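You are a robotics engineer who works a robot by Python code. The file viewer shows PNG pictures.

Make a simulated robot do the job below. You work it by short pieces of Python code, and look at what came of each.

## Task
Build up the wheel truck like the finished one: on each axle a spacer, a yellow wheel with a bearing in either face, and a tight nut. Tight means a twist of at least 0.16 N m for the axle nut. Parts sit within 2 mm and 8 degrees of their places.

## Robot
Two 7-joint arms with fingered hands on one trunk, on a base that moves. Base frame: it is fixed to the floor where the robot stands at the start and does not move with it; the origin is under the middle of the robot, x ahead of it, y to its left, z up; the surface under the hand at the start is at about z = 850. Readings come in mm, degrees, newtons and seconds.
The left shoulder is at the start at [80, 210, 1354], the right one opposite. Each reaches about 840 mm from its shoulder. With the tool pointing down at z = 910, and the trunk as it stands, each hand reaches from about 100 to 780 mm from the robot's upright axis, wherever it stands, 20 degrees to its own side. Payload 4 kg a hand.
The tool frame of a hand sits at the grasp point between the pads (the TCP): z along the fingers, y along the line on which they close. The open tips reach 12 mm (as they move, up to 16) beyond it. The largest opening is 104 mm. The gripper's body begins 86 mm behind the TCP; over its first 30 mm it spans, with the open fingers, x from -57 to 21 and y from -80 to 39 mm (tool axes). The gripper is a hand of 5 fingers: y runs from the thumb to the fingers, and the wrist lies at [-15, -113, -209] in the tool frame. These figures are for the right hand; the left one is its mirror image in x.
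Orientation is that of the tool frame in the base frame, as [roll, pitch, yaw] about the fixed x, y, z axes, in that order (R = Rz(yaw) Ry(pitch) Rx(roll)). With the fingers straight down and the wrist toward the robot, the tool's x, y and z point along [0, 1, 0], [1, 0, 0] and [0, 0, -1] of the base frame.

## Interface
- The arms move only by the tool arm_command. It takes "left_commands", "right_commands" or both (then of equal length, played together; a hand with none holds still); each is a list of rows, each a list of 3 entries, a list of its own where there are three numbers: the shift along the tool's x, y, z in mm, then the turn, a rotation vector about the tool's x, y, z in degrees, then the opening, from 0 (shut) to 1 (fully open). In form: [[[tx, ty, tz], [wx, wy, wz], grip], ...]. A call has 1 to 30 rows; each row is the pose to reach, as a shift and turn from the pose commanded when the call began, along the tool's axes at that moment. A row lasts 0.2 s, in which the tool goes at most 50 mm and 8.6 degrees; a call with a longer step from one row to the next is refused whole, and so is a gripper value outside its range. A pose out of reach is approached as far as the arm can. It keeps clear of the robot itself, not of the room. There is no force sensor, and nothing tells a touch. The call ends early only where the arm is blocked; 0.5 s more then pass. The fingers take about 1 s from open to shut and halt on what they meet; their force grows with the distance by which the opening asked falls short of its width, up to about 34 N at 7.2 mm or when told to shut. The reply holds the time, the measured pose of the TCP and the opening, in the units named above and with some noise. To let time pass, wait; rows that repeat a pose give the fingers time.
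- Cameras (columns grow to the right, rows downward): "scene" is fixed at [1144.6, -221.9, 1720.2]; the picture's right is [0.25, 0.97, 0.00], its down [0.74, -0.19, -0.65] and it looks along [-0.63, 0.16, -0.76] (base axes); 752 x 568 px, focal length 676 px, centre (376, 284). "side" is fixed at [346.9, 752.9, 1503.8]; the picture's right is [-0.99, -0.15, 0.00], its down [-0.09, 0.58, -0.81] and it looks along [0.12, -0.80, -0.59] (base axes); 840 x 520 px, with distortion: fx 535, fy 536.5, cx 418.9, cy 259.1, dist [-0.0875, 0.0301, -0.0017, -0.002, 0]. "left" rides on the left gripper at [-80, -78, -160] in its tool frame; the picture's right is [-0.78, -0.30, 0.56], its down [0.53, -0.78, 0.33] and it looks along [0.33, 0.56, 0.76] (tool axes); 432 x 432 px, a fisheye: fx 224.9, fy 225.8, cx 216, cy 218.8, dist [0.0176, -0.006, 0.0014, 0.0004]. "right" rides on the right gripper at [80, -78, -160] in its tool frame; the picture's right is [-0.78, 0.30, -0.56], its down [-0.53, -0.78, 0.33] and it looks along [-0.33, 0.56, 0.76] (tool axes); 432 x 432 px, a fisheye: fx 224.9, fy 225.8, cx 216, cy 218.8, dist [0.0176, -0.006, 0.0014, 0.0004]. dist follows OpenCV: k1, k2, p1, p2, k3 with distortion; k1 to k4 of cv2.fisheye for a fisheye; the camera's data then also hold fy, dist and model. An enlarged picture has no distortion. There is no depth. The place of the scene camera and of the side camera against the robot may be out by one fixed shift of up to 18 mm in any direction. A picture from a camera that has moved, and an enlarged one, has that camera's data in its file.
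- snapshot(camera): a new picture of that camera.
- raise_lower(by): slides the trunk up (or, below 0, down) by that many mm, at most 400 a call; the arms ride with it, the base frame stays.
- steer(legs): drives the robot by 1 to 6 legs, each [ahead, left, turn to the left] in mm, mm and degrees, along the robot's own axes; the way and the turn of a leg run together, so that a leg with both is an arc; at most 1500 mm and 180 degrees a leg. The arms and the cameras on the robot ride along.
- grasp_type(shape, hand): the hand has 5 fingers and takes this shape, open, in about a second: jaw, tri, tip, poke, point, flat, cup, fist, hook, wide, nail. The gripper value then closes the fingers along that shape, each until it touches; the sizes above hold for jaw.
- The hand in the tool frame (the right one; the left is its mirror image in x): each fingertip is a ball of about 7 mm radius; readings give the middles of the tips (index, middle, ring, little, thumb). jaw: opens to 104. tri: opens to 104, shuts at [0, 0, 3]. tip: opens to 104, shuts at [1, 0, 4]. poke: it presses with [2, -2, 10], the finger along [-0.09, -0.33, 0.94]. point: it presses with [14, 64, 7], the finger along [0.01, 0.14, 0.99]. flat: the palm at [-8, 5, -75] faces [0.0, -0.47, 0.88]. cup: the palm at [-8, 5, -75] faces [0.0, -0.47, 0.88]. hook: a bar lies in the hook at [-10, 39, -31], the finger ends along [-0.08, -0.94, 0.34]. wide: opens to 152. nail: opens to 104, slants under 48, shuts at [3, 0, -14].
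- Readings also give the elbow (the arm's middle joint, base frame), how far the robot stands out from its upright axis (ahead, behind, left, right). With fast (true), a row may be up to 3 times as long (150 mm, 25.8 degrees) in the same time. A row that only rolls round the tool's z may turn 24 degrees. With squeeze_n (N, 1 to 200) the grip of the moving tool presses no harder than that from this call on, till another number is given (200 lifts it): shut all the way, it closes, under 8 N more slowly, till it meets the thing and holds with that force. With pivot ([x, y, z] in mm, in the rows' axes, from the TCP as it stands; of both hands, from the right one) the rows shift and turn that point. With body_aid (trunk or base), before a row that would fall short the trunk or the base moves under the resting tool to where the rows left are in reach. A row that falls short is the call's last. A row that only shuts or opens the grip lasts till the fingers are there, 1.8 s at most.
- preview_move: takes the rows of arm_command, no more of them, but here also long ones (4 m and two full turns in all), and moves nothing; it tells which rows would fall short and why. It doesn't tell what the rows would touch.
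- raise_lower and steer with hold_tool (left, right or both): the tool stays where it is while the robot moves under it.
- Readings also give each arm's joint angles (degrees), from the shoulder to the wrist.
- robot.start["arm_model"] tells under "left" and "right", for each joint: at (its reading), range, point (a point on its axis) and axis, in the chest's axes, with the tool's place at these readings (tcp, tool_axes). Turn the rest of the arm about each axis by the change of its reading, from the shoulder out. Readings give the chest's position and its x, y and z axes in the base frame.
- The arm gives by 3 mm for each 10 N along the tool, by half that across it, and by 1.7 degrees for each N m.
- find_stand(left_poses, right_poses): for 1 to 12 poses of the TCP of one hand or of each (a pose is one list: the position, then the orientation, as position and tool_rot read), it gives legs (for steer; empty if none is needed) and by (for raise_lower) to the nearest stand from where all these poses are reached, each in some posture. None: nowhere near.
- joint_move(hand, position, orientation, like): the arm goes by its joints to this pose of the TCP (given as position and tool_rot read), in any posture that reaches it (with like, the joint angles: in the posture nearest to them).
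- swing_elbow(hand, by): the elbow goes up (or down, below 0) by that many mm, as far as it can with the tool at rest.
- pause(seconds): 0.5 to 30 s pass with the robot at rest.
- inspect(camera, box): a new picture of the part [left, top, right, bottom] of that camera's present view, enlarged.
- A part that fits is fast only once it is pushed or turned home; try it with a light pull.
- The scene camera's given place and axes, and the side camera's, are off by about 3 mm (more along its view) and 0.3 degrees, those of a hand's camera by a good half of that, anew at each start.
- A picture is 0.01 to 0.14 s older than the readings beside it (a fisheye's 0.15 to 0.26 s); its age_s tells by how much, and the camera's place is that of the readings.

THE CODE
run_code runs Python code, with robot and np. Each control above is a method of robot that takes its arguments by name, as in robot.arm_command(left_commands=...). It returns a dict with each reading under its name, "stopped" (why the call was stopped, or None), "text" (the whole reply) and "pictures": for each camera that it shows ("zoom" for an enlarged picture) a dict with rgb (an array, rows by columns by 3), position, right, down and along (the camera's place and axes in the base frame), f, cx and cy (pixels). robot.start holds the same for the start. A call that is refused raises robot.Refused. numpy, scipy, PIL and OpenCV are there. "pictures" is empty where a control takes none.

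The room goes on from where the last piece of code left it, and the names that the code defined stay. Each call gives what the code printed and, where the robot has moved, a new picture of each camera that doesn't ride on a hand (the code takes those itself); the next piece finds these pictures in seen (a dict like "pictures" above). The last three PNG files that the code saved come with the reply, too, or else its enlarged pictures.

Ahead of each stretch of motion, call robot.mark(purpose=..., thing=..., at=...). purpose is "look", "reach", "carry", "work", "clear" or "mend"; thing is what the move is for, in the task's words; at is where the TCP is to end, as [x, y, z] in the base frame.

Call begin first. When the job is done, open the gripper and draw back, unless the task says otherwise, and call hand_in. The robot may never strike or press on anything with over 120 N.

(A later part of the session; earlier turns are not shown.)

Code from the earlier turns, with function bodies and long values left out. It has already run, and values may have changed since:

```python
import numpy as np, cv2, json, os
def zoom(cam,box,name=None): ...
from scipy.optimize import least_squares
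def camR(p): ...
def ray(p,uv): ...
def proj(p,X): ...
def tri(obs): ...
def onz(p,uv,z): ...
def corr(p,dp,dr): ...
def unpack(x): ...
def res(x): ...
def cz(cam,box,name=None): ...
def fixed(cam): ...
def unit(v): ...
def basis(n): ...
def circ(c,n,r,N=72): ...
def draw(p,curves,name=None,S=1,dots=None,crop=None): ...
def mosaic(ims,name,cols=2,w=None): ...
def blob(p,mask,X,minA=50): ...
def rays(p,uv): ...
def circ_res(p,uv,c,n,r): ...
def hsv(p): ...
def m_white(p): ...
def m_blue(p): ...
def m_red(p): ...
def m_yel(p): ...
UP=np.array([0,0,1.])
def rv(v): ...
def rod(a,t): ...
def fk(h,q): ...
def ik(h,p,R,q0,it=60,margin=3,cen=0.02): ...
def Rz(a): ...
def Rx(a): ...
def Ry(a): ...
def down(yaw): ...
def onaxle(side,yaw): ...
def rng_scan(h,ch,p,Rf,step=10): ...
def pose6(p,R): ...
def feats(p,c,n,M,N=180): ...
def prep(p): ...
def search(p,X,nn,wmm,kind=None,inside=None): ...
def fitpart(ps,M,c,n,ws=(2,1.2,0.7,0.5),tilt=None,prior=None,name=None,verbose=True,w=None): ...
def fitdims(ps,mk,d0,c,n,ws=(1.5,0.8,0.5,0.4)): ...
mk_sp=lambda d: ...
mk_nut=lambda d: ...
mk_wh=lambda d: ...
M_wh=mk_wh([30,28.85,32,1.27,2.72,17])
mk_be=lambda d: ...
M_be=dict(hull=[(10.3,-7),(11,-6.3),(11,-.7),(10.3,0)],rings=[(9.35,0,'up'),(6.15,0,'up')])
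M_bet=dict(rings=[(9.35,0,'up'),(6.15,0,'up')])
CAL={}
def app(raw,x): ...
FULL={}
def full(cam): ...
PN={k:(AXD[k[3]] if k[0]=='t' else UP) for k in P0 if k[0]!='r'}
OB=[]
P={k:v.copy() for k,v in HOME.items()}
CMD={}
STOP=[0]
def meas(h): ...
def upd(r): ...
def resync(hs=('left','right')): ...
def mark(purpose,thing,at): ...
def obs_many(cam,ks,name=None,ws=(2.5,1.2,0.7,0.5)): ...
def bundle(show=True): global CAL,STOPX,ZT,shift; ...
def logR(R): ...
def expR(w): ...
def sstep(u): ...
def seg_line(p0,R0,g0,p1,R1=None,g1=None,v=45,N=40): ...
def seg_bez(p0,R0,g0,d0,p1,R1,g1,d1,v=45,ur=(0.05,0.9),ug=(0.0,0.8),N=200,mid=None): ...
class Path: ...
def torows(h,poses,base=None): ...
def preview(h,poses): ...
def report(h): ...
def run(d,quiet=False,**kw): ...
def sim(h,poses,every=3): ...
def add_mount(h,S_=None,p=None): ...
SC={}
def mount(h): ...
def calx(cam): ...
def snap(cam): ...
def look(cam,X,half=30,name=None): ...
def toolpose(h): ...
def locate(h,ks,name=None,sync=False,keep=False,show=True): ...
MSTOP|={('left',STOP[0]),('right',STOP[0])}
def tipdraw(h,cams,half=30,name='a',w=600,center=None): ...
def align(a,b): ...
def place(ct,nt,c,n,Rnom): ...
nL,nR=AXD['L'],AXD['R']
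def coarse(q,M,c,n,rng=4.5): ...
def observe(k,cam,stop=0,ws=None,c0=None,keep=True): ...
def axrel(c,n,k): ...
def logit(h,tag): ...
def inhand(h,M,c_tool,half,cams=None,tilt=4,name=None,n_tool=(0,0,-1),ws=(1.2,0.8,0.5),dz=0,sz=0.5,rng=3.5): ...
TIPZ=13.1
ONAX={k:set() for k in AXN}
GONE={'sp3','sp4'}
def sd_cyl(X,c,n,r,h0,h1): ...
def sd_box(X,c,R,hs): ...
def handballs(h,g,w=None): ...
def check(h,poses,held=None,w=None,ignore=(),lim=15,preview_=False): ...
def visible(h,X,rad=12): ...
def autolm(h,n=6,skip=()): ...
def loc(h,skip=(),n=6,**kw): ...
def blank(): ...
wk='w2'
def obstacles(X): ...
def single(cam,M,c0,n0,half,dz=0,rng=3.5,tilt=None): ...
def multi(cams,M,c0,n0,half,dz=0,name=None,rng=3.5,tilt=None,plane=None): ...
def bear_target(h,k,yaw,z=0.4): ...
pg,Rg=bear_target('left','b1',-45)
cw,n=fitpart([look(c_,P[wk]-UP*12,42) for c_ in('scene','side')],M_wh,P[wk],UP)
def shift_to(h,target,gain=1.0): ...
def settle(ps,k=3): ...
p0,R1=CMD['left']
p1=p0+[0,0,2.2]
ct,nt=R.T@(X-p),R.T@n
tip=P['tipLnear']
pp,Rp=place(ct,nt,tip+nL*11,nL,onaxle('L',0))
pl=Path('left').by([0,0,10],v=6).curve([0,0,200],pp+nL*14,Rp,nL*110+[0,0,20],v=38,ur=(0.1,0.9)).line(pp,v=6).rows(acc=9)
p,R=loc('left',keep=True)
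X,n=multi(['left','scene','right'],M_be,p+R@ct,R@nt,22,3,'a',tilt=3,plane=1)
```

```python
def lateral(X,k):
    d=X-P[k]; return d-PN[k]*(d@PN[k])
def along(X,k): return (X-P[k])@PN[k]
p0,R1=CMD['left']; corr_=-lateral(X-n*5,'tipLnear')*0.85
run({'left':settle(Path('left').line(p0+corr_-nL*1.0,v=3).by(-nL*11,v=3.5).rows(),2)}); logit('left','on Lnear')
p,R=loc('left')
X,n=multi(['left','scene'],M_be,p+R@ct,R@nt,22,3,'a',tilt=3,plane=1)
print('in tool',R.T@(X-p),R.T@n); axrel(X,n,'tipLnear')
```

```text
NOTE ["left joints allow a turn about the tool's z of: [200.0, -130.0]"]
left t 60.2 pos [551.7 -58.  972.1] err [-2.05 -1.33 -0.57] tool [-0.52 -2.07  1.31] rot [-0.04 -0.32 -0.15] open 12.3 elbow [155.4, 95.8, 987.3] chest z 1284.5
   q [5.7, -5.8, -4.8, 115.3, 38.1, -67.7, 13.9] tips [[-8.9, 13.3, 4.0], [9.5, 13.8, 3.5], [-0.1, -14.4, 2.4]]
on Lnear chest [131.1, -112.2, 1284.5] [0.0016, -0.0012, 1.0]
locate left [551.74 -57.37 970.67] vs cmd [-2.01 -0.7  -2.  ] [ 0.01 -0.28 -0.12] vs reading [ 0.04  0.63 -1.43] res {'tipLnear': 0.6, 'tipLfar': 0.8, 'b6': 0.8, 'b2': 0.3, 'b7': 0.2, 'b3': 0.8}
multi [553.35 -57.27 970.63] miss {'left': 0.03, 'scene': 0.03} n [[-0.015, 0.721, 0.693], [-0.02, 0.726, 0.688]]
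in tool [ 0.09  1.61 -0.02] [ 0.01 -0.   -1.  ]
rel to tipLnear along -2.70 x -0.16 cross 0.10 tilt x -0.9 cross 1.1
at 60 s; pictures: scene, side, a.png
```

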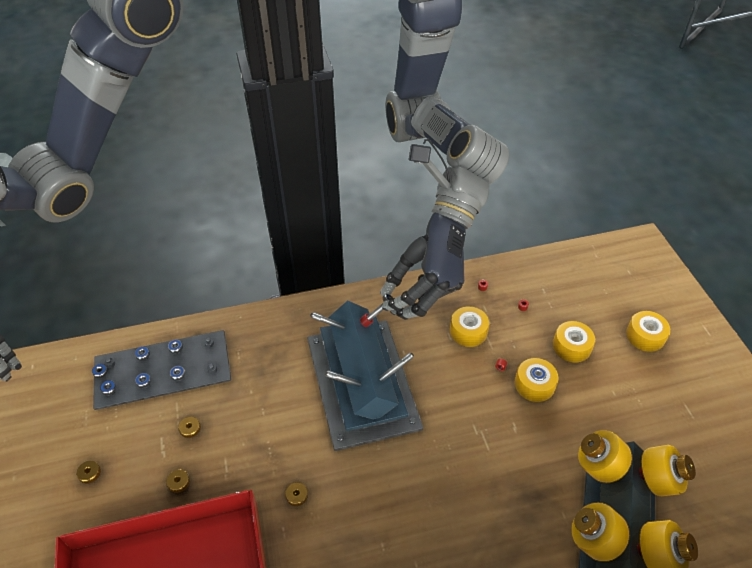

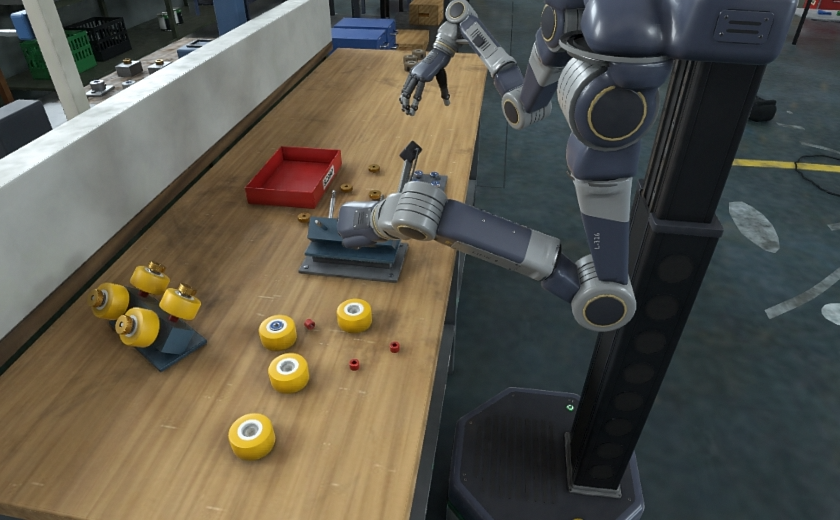

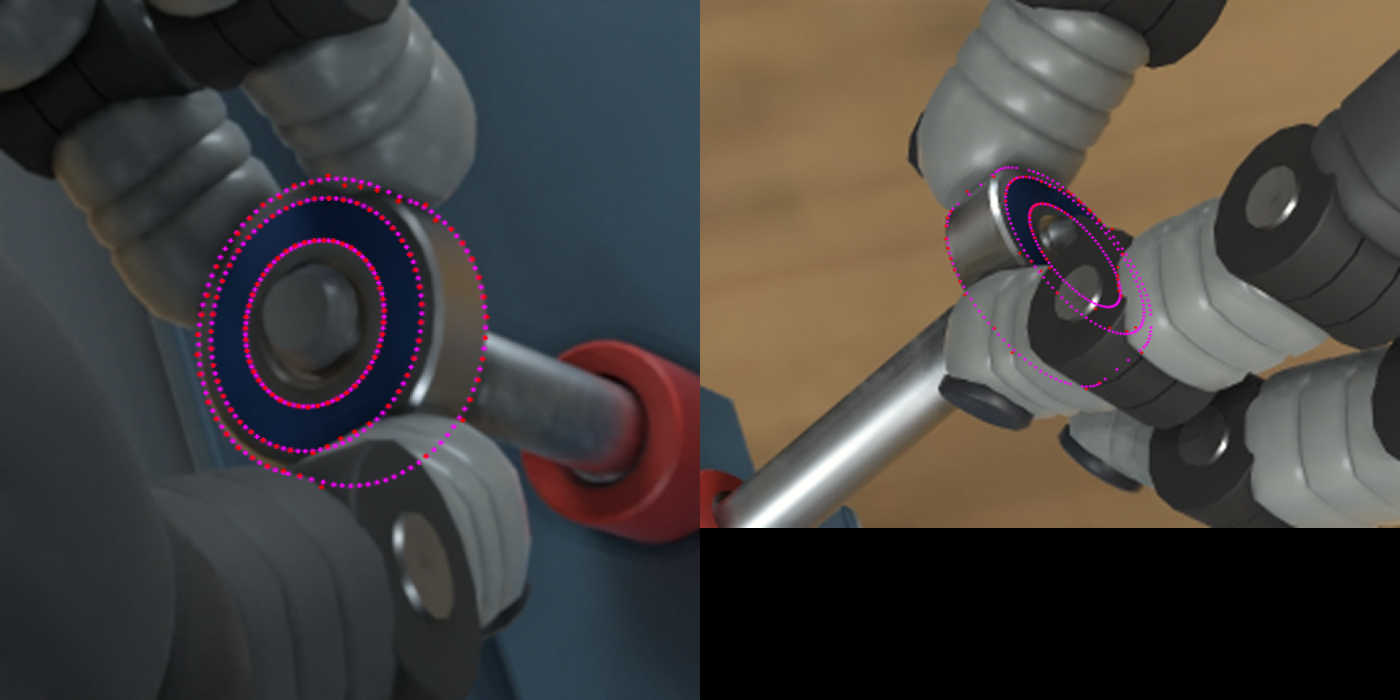

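```python
p0,R1=CMD['left']; p1=p0-nL*38.3+[0.5,0,0]
mark('carry','bearing',p1)
run({'left':settle(Path('left').line(p1,v=13).rows(),1)+[(p1,R1,0.31)]},quiet=True)
ONAX['tipLnear'].add('b_in')
Rg=down(-20); pg=P['w2']-Rg@[0,0.8,-12.3]+[0.9,0.4,2.3]
pl=Path('left').by(nL*54,v=25).curve(nL*50,pg+[0,0,30],Rg,[0,0,90],g=0.77).line(pg,v=14).rows()
check('left',pl,lim=12)
mark('reach','yellow wheel',pg)
run({'left':settle(pl,2)}); logit('left','at w2')
p,R=loc('left'); print('wheel top in tool',R.T@(P['w2']-p))
c,n=fitpart([look(c,P['tipLnear']-nL*46,22) for c in('scene','side')],M_be,P['tipLnear']-nL*42,nL,name='b',tilt=5); axrel(c,n,'tipLnear')
```

```text
NOTE ["left joints allow a turn about the tool's z of: [200.0, -130.0]"]
left 14 rows; ik err 0.0 joint use 0.79 end q [ 21.  21. -10.  82.  23. -71. -32.] elbow [289. 133. 997.] | near (mm,row,ball): {'tipLnear': (8.9, 1, 0), 'w2': (7.6, 12, 0), 'table': (9.0, 13, 1)}
NOTE ["left joints allow a turn about the tool's z of: [110.0, -180.0]"]
left t 66.0 pos [671.5 132.3 870. ] err [-2.5  -1.91 -1.95] tool [-2.64 -1.7   1.96] rot [-0.1 -0.3 -0.1] open 81.7 elbow [287.7, 129.5, 998.6] chest z 1284.8
   q [18.5, 19.7, -6.6, 82.8, 22.3, -70.7, -33.0] tips [[-9.2, 45.7, 4.7], [7.4, 47.4, 4.7], [-0.4, -48.8, 2.6]]
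at w2 chest [131.6, -112.7, 1284.8] [0.0022, -0.0008, 1.0]
locate left [672.72 132.85 869.67] vs cmd [-1.28 -1.36 -2.28] [-0.18 -0.35 -0.14] vs reading [ 1.22  0.55 -0.33] res {'w1': 0.4, 'w2': 1.4, 'w3': 0.7}
wheel top in tool [  0.95   0.87 -12.28]
fit [553.64 -84.81 942.74] [0.0, 0.707, 0.707] n [219, 241] med 0.021 sig [0.03 0.03 0.04 0.36 0.34]
rel to tipLnear along -41.90 x 0.13 cross 0.35 tilt x 0.0 cross 0.0
at 66 s; pictures: scene, side, b.png
```

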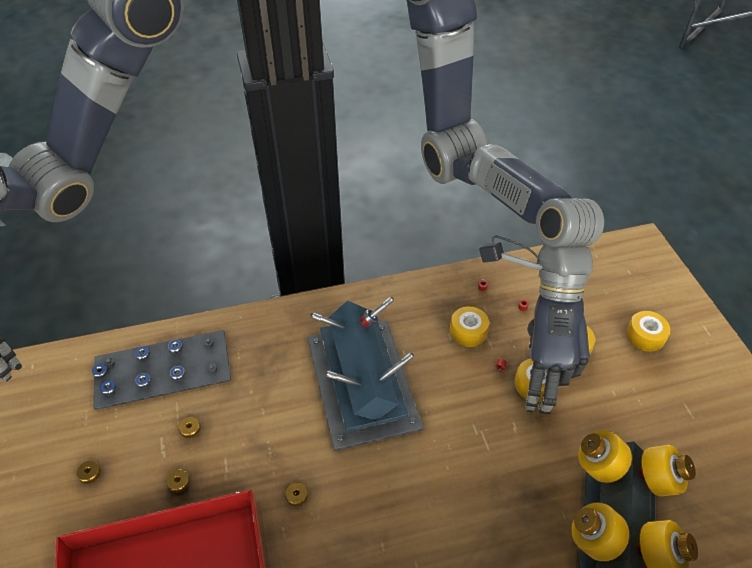

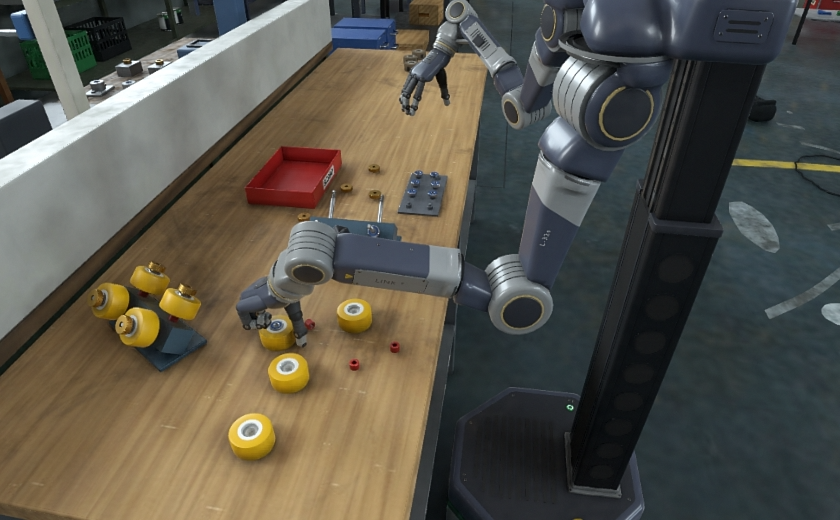

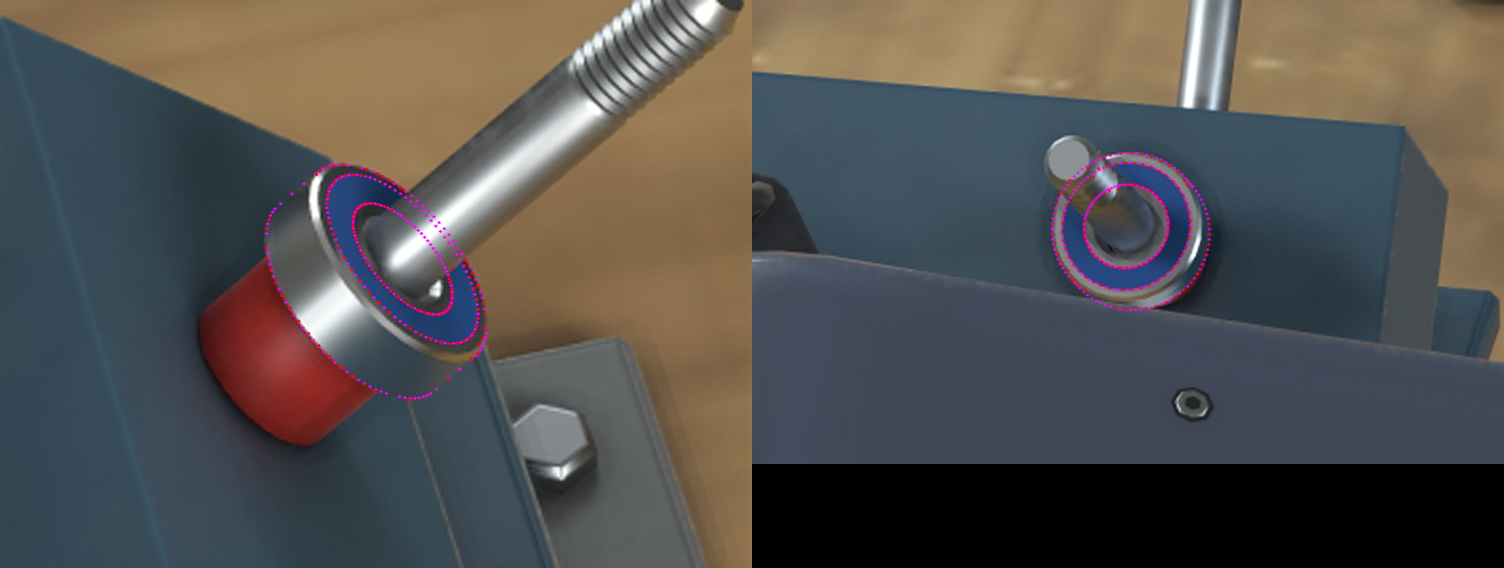

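```python
p0,R1=CMD['left']
run({'left':[(p0,R1,0.66),(p0,R1,0.0),(p0,R1,0.0)]},squeeze_n=20); logit('left','grip w2')
GONE.add('w2')
p,R=locate('left',['w1','w3','w4'])
X,n=multi(['left','scene','side'],M_wh,P['w2'],UP,42,12,'a',tilt=3,plane=1)
ct,nt=R.T@(X-p),R.T@n; print('in tool',ct,nt)
OFF={'Lnear':np.array([-1.6,-0.75,-2.4])}
pp,Rp=place(ct,nt,tip+nL*34,nL,onaxle('L',0)); pp=pp-OFF['Lnear']
pl=Path('left').by([0,0,14],v=10).curve([0,0,70],pp+nL*14,Rp,nL*60,v=32).line(pp,v=8).rows(acc=8)
check('left',pl,held=(ct,nt,30,32),w=60)
```

```text
NOTE ["left joints allow a turn about the tool's z of: [110.0, -180.0]"]
left t 67.9 pos [671.4 132.3 870.2] err [-2.6  -1.91 -1.75] tool [-2.68 -1.8   1.76] rot [-0.1 -0.2 -0.1] open 57.5 elbow [287.7, 129.5, 998.6] chest z 1284.8
   q [18.5, 19.7, -6.6, 82.8, 22.3, -70.8, -33.0] tips [[-8.6, 31.6, 4.2], [8.2, 35.7, 4.2], [-0.4, -37.8, 3.1]]
grip w2 chest [131.6, -112.7, 1284.8] [0.0022, -0.0009, 1.0]
locate left [672.69 132.66 869.46] vs cmd [-1.31 -1.55 -2.49] [-0.16 -0.24 -0.15] vs reading [ 1.29  0.36 -0.74] res {'w1': 0.3, 'w3': 0.6, 'w4': 0.4}
multi [671.95 134.47 882.01] miss {'left': 0.07, 'scene': 0.11, 'side': 0.08} n [[-0.001, -0.0, 1.0], [0.001, -0.004, 1.0], [0.001, 0.001, 1.0]]
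in tool [  1.4   -1.28 -12.56] [-0.  0. -1.]
left 15 rows; ik err 0.0 joint use 0.78 end q [ 16.  -2. -11. 116.  40. -75.  14.] elbow [179.  92. 986.] | near (mm,row,ball): {'table': (6.6, 0, 50)}
at 68 s; pictures: scene, side, a.png
```

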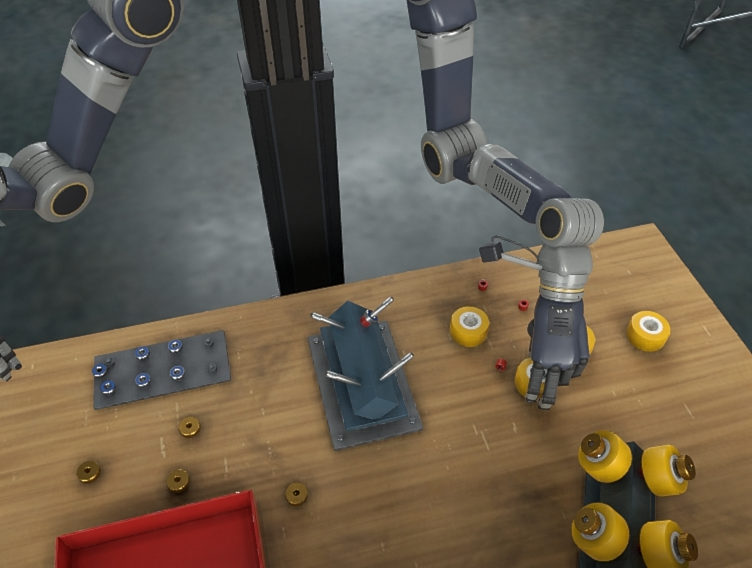

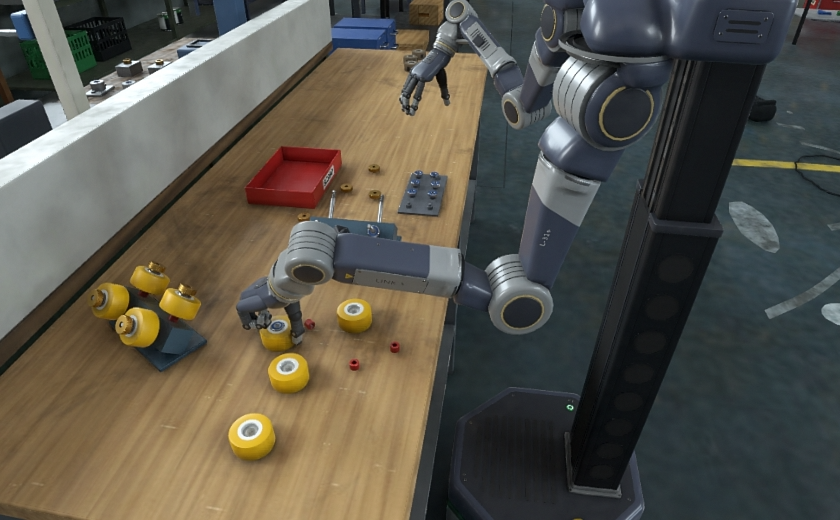

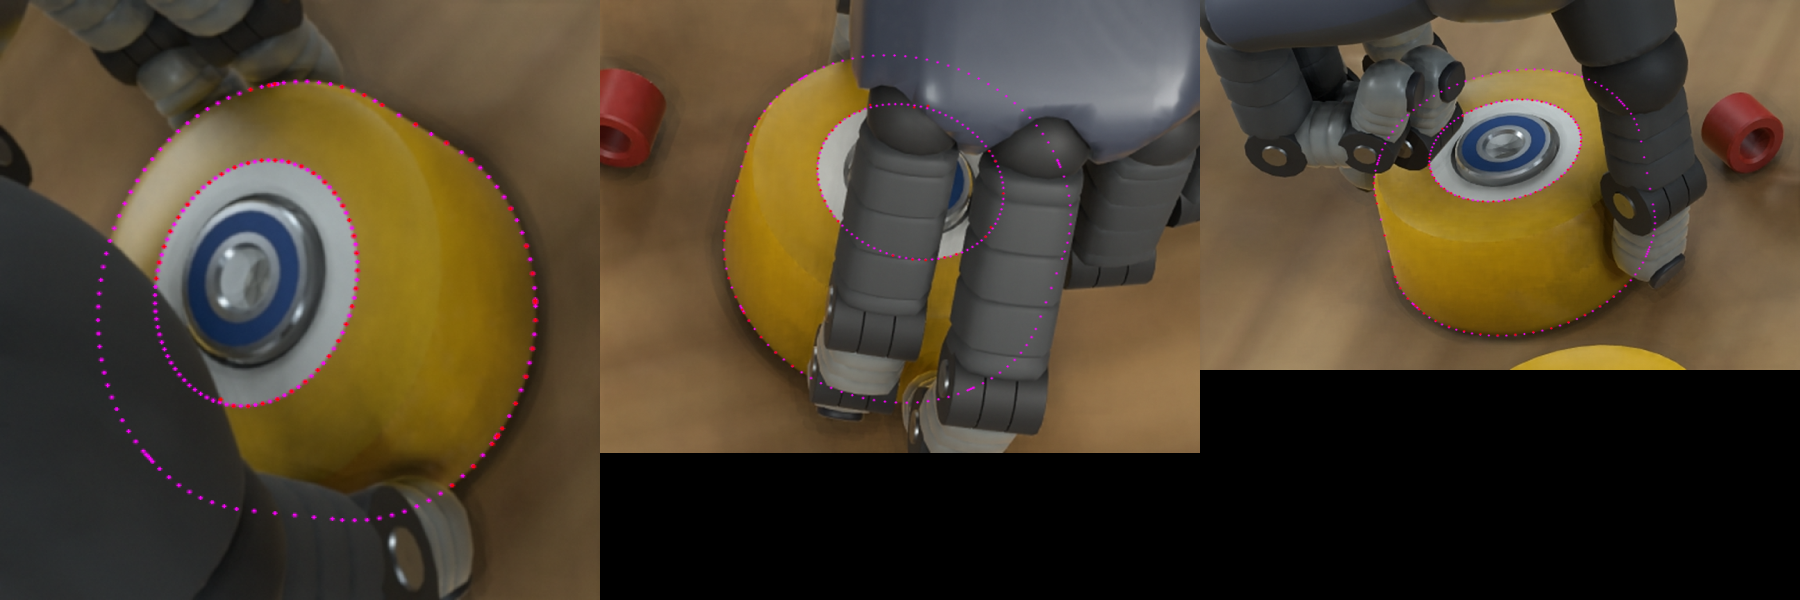

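```python
mark('carry','yellow wheel',pp-nL*49)
run({'left':settle(pl)}); logit('left','wheel pre Lnear')
p,R=loc('left',keep=True)
X,n=multi(['left','scene'],M_wh,p+R@ct,R@nt,42,12,'a',tilt=3,plane=1)
print('in tool',R.T@(X-p),R.T@n); axrel(X,n,'tipLnear')
Xb,nb=multi(['left','scene'],M_bet,X+n*2.1,n,18,0,'b',tilt=3,plane=1); axrel(Xb,nb,'tipLnear')
```

```text
NOTE ["left joints allow a turn about the tool's z of: [200.0, -70.0]"]
left t 71.8 pos [554.5 -40.6 989.2] err [-1.92 -0.05 -2.02] tool [ 1.4  -1.92  1.44] rot [ 0.07 -0.33  0.14] open 48.6 elbow [176.8, 96.1, 986.1] chest z 1284.7
   q [8.7, -2.9, -3.4, 116.6, 40.5, -74.0, 13.5] tips [[-8.6, 31.6, 4.2], [9.6, 33.3, 3.1], [0.2, -34.6, 2.7]]
wheel pre Lnear chest [131.1, -113.0, 1284.7] [0.0017, -0.0011, 1.0]
locate left [554.48 -40.49 988.08] vs cmd [-1.94  0.06 -3.14] [ 0.01 -0.31  0.04] vs reading [-0.02  0.11 -1.12] res {'tipLfar': 0.4, 'b6': 0.3, 'b2': 0.2, 'b7': 0.2, 'b3': 0.1, 'b4': 0.5}
multi [554.09 -29.97 995.27] miss {'left': 0.06, 'scene': 0.06} n [[0.01, 0.714, 0.7], [0.003, 0.719, 0.696]]
in tool [  2.22  -0.37 -12.55] [ 0.    0.01 -1.  ]
rel to tipLnear along 34.02 x 0.58 cross 1.98 tilt x 0.6 cross 0.6
multi [554.07 -28.3  996.56] miss {'left': 0.03, 'scene': 0.03} n [[0.006, 0.719, 0.695], [0.006, 0.717, 0.697]]
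rel to tipLnear along 36.12 x 0.55 cross 2.26 tilt x 0.3 cross 1.0
at 72 s; pictures: scene, side, a.png, b.png
```

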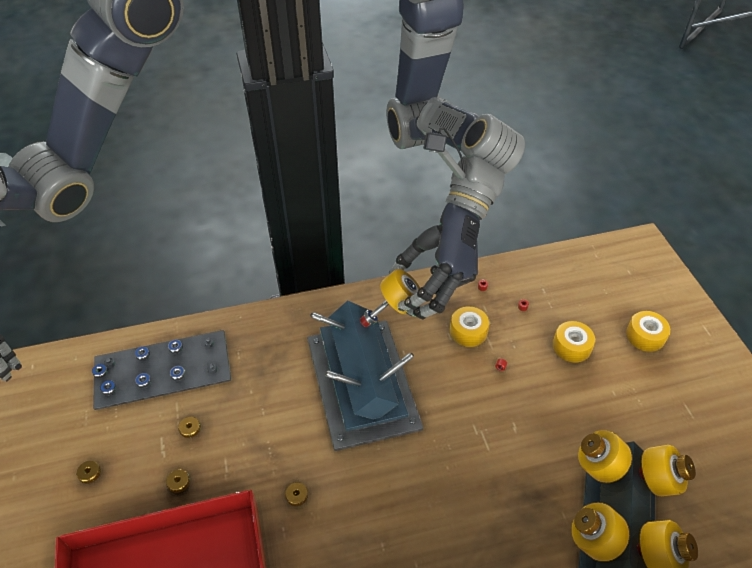

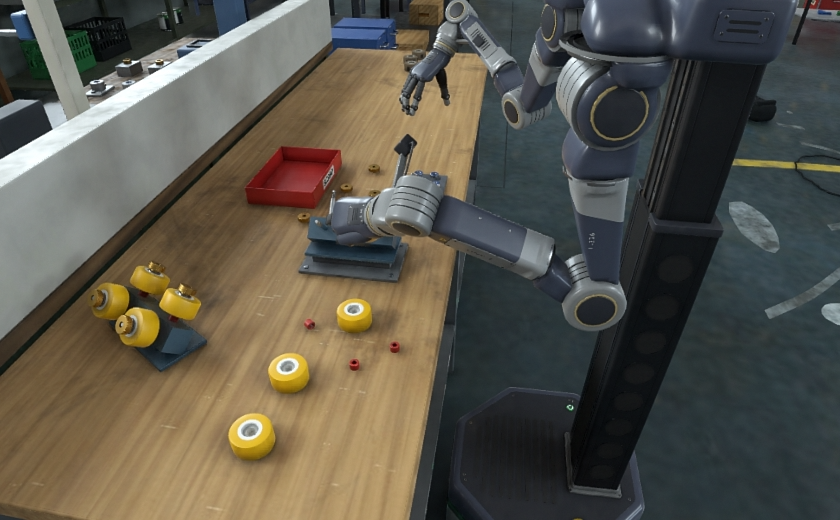

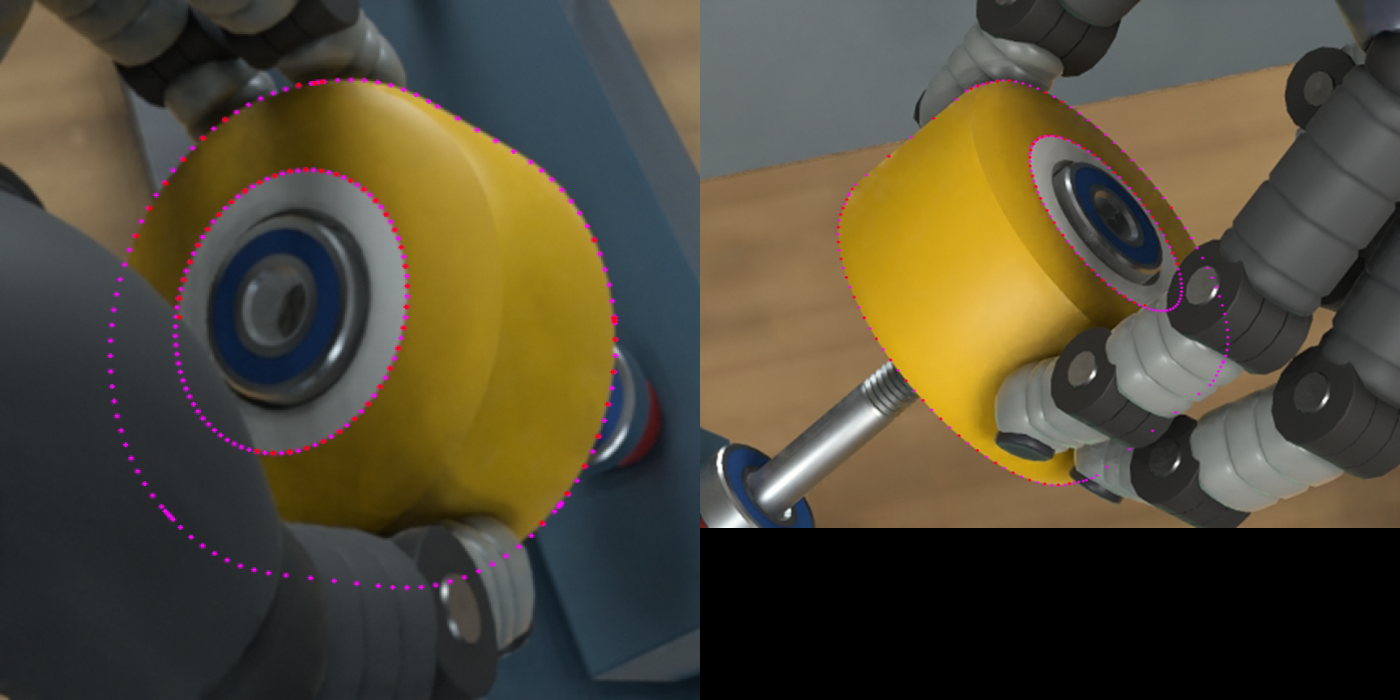

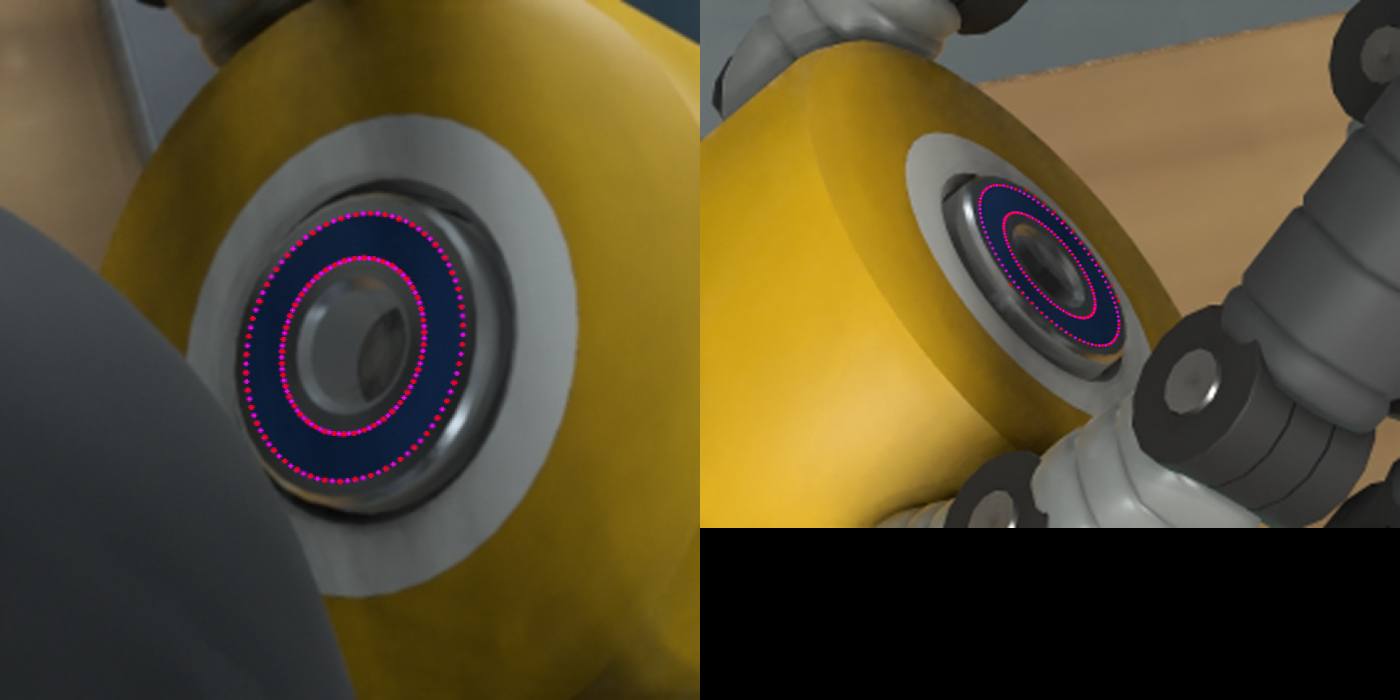

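```python
ct,nt=R.T@(X-p),R.T@n
def wheel_meas(h,k,cams,name='a',guess=None):
    global ct,nt
    p,R=loc(h,show=False,skip=[k])
    X,n=multi(cams,M_wh,p+R@ct,R@nt,42,12,None,tilt=3,plane=1); ims=[]
    ct,nt=R.T@(X-p),R.T@n; print('wheel in tool',ct,nt); axrel(X,n,k)
    Xb,nb=multi(cams,M_bet,X+n*(guess or 2.1),n,20,0,name,tilt=4,plane=2); axrel(Xb,nb,k); print('bearing proud by %.2f'%((Xb-X)@n))
    return X,n,Xb,nb
p0,R1=CMD['left']; corr_=-lateral(X,'tipLnear')
run({'left':settle(Path('left').line(p0+corr_-nL*6,v=7).by(-nL*22.5,v=7).rows(acc=5))}); logit('left','wheel in')
X,n,Xb,nb=wheel_meas('left','tipLnear',['left','scene'])
```

```text
NOTE ["left joints allow a turn about the tool's z of: [200.0, -70.0]"]
left t 73.5 pos [554.3 -60.5 970.9] err [-1.54  1.61 -1.57] tool [ 2.24 -1.55 -0.05] rot [ 0.07 -0.33  0.14] open 48.7 elbow [162.3, 99.2, 988.4] chest z 1285.2
   q [6.3, -4.9, -6.1, 114.5, 38.0, -67.9, 14.4] tips [[-8.6, 31.6, 4.2], [9.6, 33.3, 3.1], [0.2, -34.6, 2.7]]
wheel in chest [131.3, -111.7, 1285.2] [0.0017, -0.0011, 1.0]
multi [554.26 -51.08 977.47] miss {'left': 0.52, 'scene': 0.53} n [[0.005, 0.717, 0.697], [0.001, 0.72, 0.694]]
wheel in tool [  2.41  -0.14 -11.36] [ 0.    0.01 -1.  ]
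rel to tipLnear along 6.51 x 0.75 cross -0.35 tilt x 0.3 cross 0.8
multi [554.27 -49.37 978.7 ] miss {'left': 0.53, 'scene': 0.53} n [[-0.001, 0.714, 0.7], [0.005, 0.718, 0.696]]
rel to tipLnear along 8.59 x 0.76 cross -0.01 tilt x -0.0 cross 0.6
bearing proud by 2.08
at 74 s; pictures: scene, side, a.png
```

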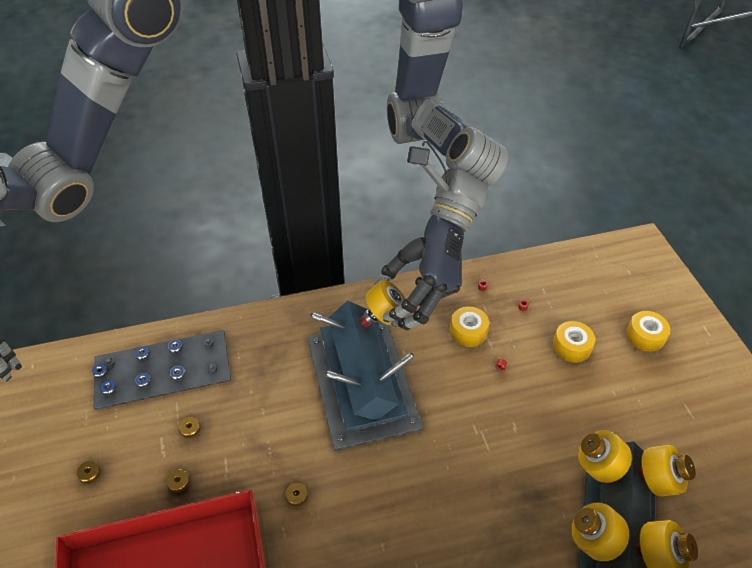

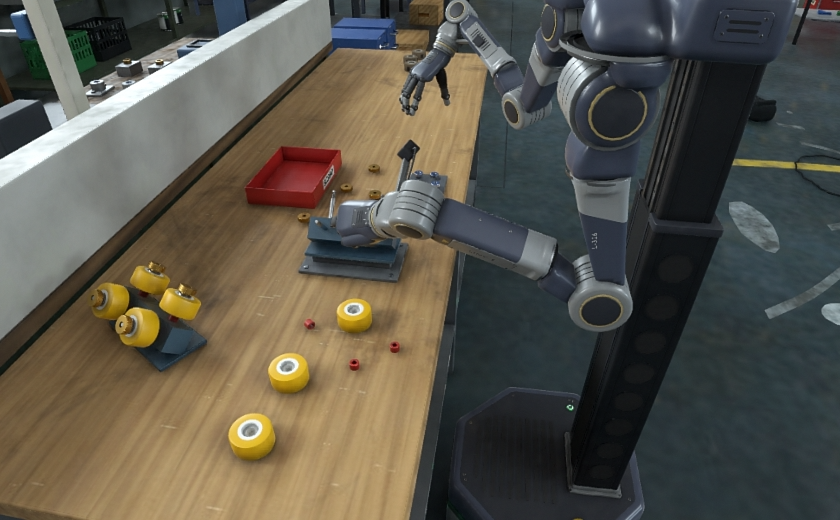

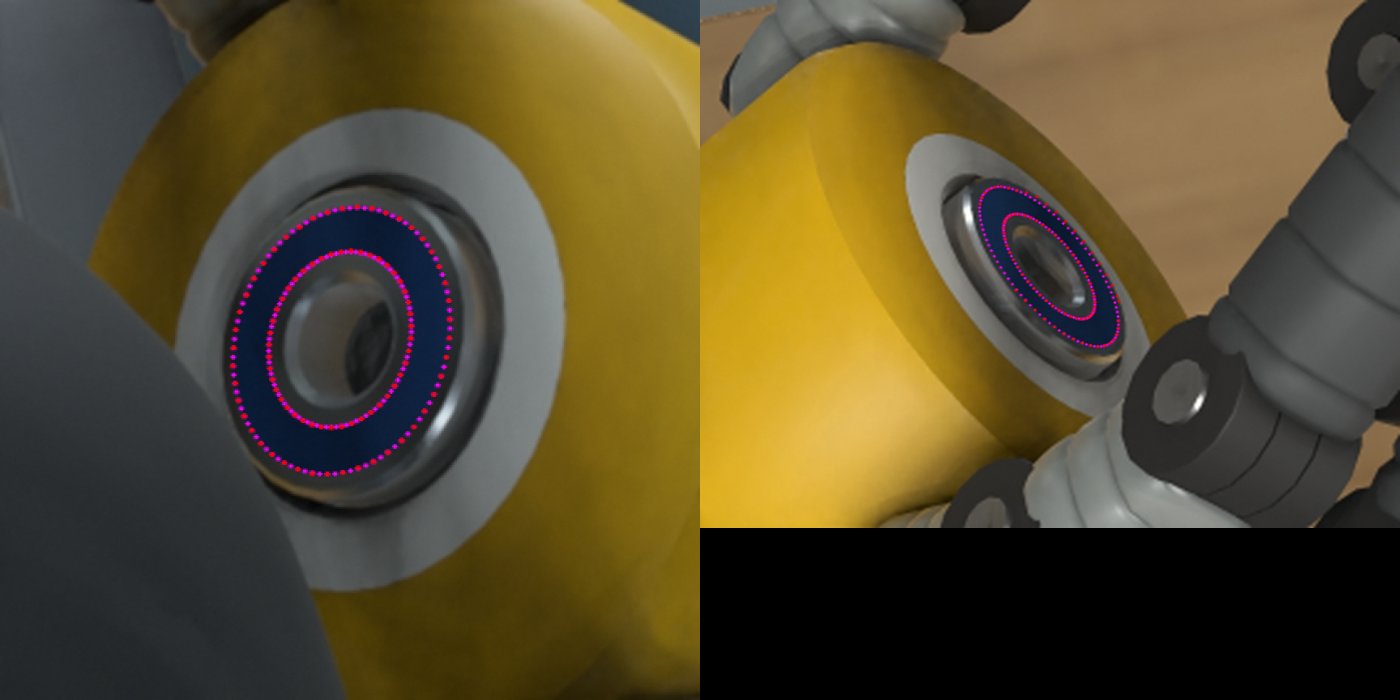

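```python
p,R=loc('left',n=9,name='b')
p,R=locate('left',['tipLfar','b6','b2','b7','b3','b4','n2','n3','w1'],name='c')
ct=np.array([2.22,-0.37,-12.55])
print('by hand pose:'); axrel(p+R@ct,R@nt,'tipLnear')
X,n=multi(['left','scene'],M_wh,p+R@ct,R@nt,42,12,'a',tilt=3,plane=1); axrel(X,n,'tipLnear'); print(R.T@(X-p))
```

```text
locate left [554.65 -61.88 970.32] vs cmd [-1.2   0.22 -2.15] [ 0.04 -0.26  0.1 ] vs reading [ 0.35 -1.38 -0.58] res {'b6': 0.4, 'b2': 0.7, 'b7': 0.5, 'b3': 0.2, 'b4': 0.6, 'b8': 0.9, 'n2': 0.7, 'n3': 0.8, 'n4': 0.5}
locate left [553.49 -61.   971.24] vs cmd [-2.35  1.1  -1.22] [-0.08 -0.2   0.  ] vs reading [-0.81 -0.5   0.34] res {'tipLfar': 8.7, 'b6': 2.2, 'b2': 0.6, 'b7': 1.7, 'b3': 0.1, 'b4': 0.4, 'n2': 3.0, 'n3': 5.1, 'w1': 1.0}
by hand pose:
rel to tipLnear along 7.62 x -0.43 cross -0.64 tilt x 0.2 cross 0.8
multi [553.68 -51.16 976.88] miss {'left': 0.28, 'scene': 0.29} n [[0.003, 0.716, 0.698], [0.002, 0.719, 0.695]]
rel to tipLnear along 6.04 x 0.17 cross 0.01 tilt x 0.2 cross 0.8
[  2.88   0.22 -10.97]
at 74 s; pictures: b.png, c.png, a.png
```

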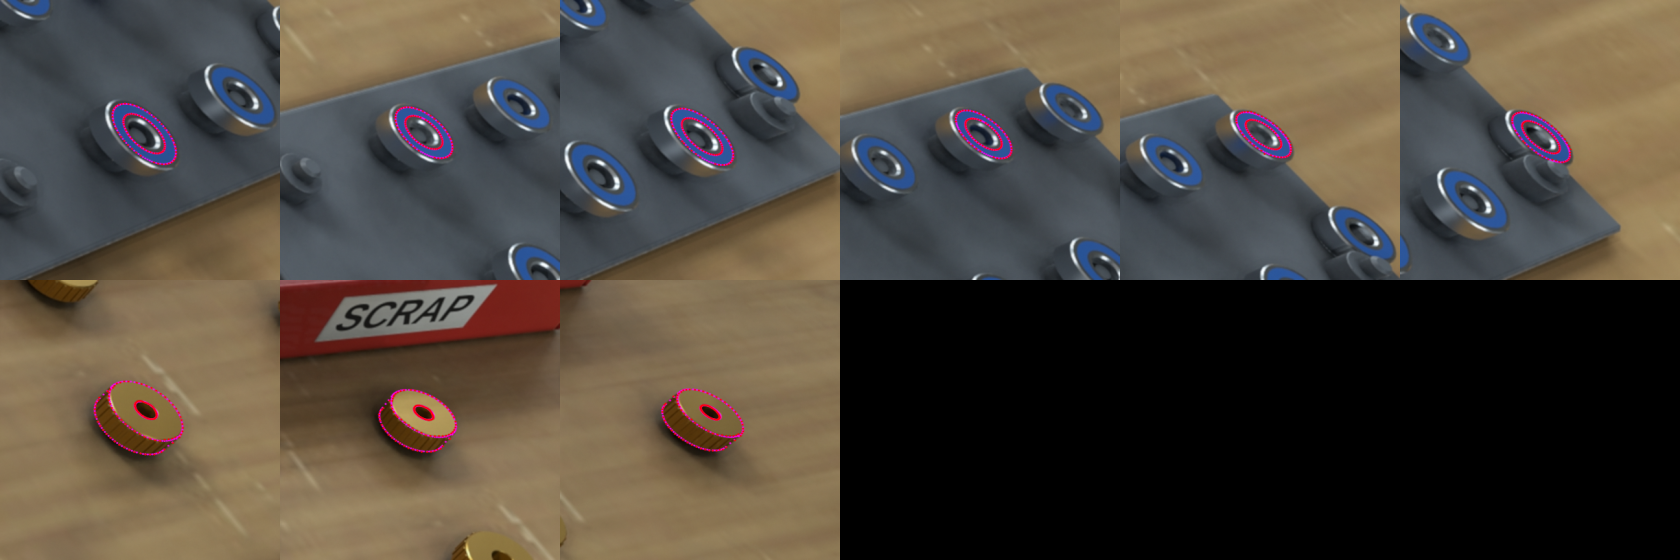

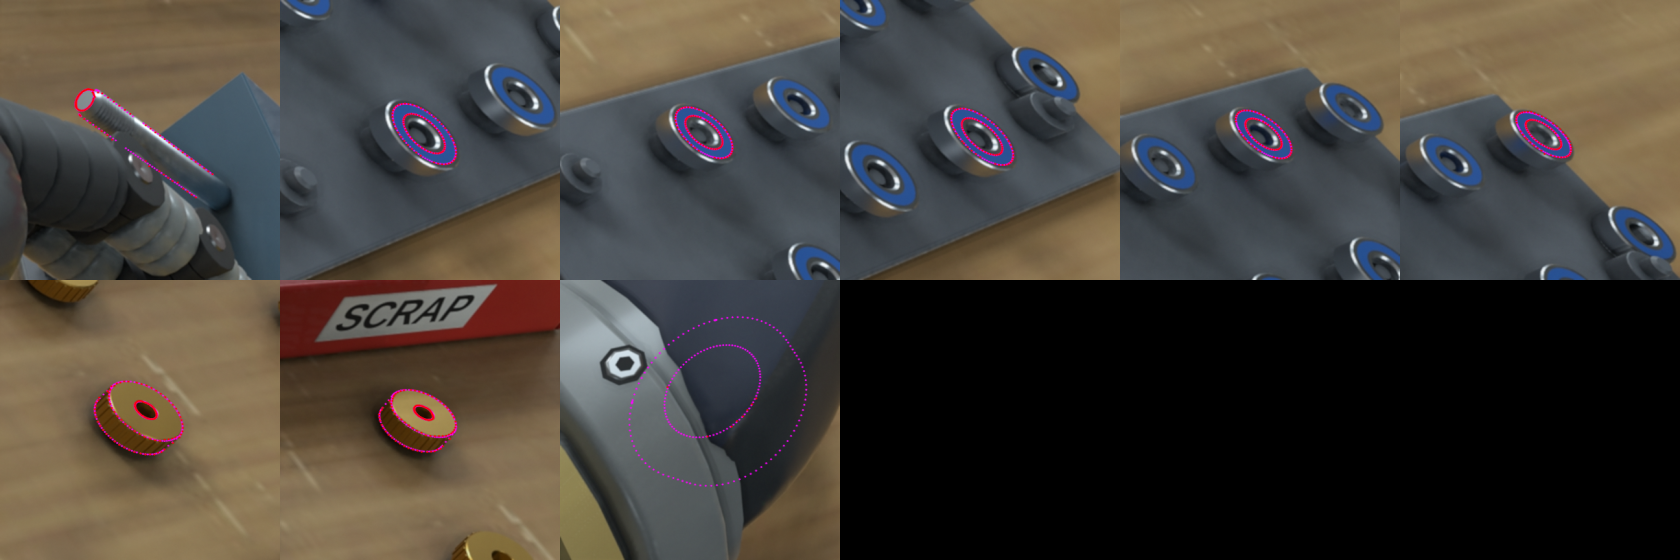

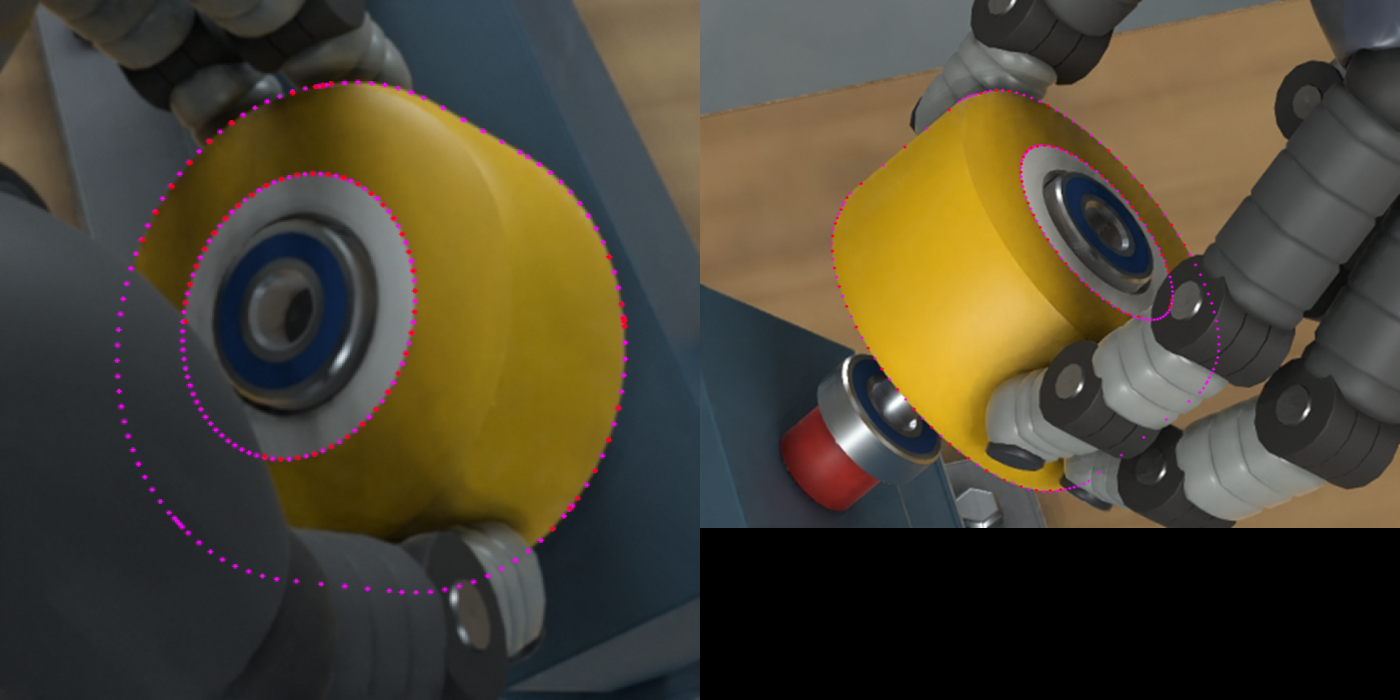

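```python
def joint(h,M,ct0,nt0,half,dz,cams,lms=None,sdepth=0.3,name=None,tilt=3,skip=(),rng=3.5):
    """hand pose and held part solved together"""
    SC.pop(h,None); FULL.pop(h,None); lms=lms or autolm(h,6,skip); n0=len(OB)
    if (h,STOP[0]) not in MSTOP: MSTOP.add((h,STOP[0])); add_mount(h)
    ims=[]
    for k in lms:
        o=observe(k,h,STOP[0])
        if o is not None: ims.append(o[1])
    obs=OB[n0:]; del OB[n0:]
    pr=np.array([.55,.55,.55,.05,.05,.05])
    def fl(x): return np.concatenate([x/pr]+[(proj(app(o[2],CAL[h]+x),P[o[0]])[0]-o[3])/o[4] for o in obs])
    s=least_squares(fl,np.zeros(6),loss='soft_l1',f_scale=1.5); SC[h]=(STOP[0],s.x); FULL.pop(h,None)
    p,R=toolpose(h); c0=p+R@ct0; n0_=R@unit(nt0)
    S=[t for t in(single(c,M,c0,n0_,half,dz,rng,tilt) for c in [h]+list(cams)) if t]
    U=[(q,proj(q,c)[0],q['f']/np.linalg.norm(c-q['position'])) for q,c,n,_ in S]; d0=np.linalg.norm(c0-S[0][0]['position'])
    def f(x):
        qh=app(U[0][0]['raw'],CAL[h]+x[:6]); X=x[6:]
        r=[fl(x[:6]),(proj(qh,X)[0]-U[0][1])/U[0][2]/0.05,[(np.linalg.norm(X-qh['position'])-d0)/sdepth]]
        return np.concatenate(r+[(proj(q,X)[0]-uv)/s_/(0.08 if q['cam'] in('scene','side') else 0.2) for q,uv,s_ in U[1:]])
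    s=least_squares(f,np.r_[s.x,c0],loss='soft_l1',f_scale=1.5); SC[h]=(STOP[0],s.x[:6]); FULL.pop(h,None); X=s.x[6:]
    sg=np.sqrt(np.diag(np.linalg.inv(s.jac.T@s.jac)))[6:]; p,R=toolpose(h); e=s.fun[6:]; k=len(obs)*2
    n=unit(S[0][2]*2+sum(t[2] for t in S[1:2]))
    print('joint',X,'sig',sg,'in tool',R.T@(X-p),R.T@n,'tool-cmd',p-CMD[h][0],'\n   lm',{o[0]:round(float(abs(ee).max()),1) for o,ee in zip(obs,e[:k].reshape(-1,2))},'part',e[k:].round(1))
    if name: mosaic([t[3] for t in S],name,cols=len(S),w=min(640,1800//len(S)))
    joint.ims=ims
    return X,n,R.T@(X-p),R.T@n
loc('right',show=False)
X,n,c_,n_=joint('left',M_wh,ct,nt,42,12,['scene','right'],lms=['tipLfar','b6','b2','b7','b3','n2'],name='a'); axrel(X,n,'tipLnear')
```

```text
joint [553.7  -51.45 977.13] sig [0.11 0.07 0.1 ] in tool [  2.28  -0.39 -12.56] [ 0.01  0.01 -1.  ] tool-cmd [-1.73  0.09 -2.5 ] 
   lm {'tipLfar': 0.7, 'b6': 0.4, 'b2': 0.0, 'b7': 0.2, 'b3': 0.0, 'n2': 0.6} part [-0.   0.5  0.  -0.  -0.5  2.6  0. ]
rel to tipLnear along 6.01 x 0.19 cross -0.38 tilt x 0.3 cross 0.9
at 74 s; pictures: a.png
```

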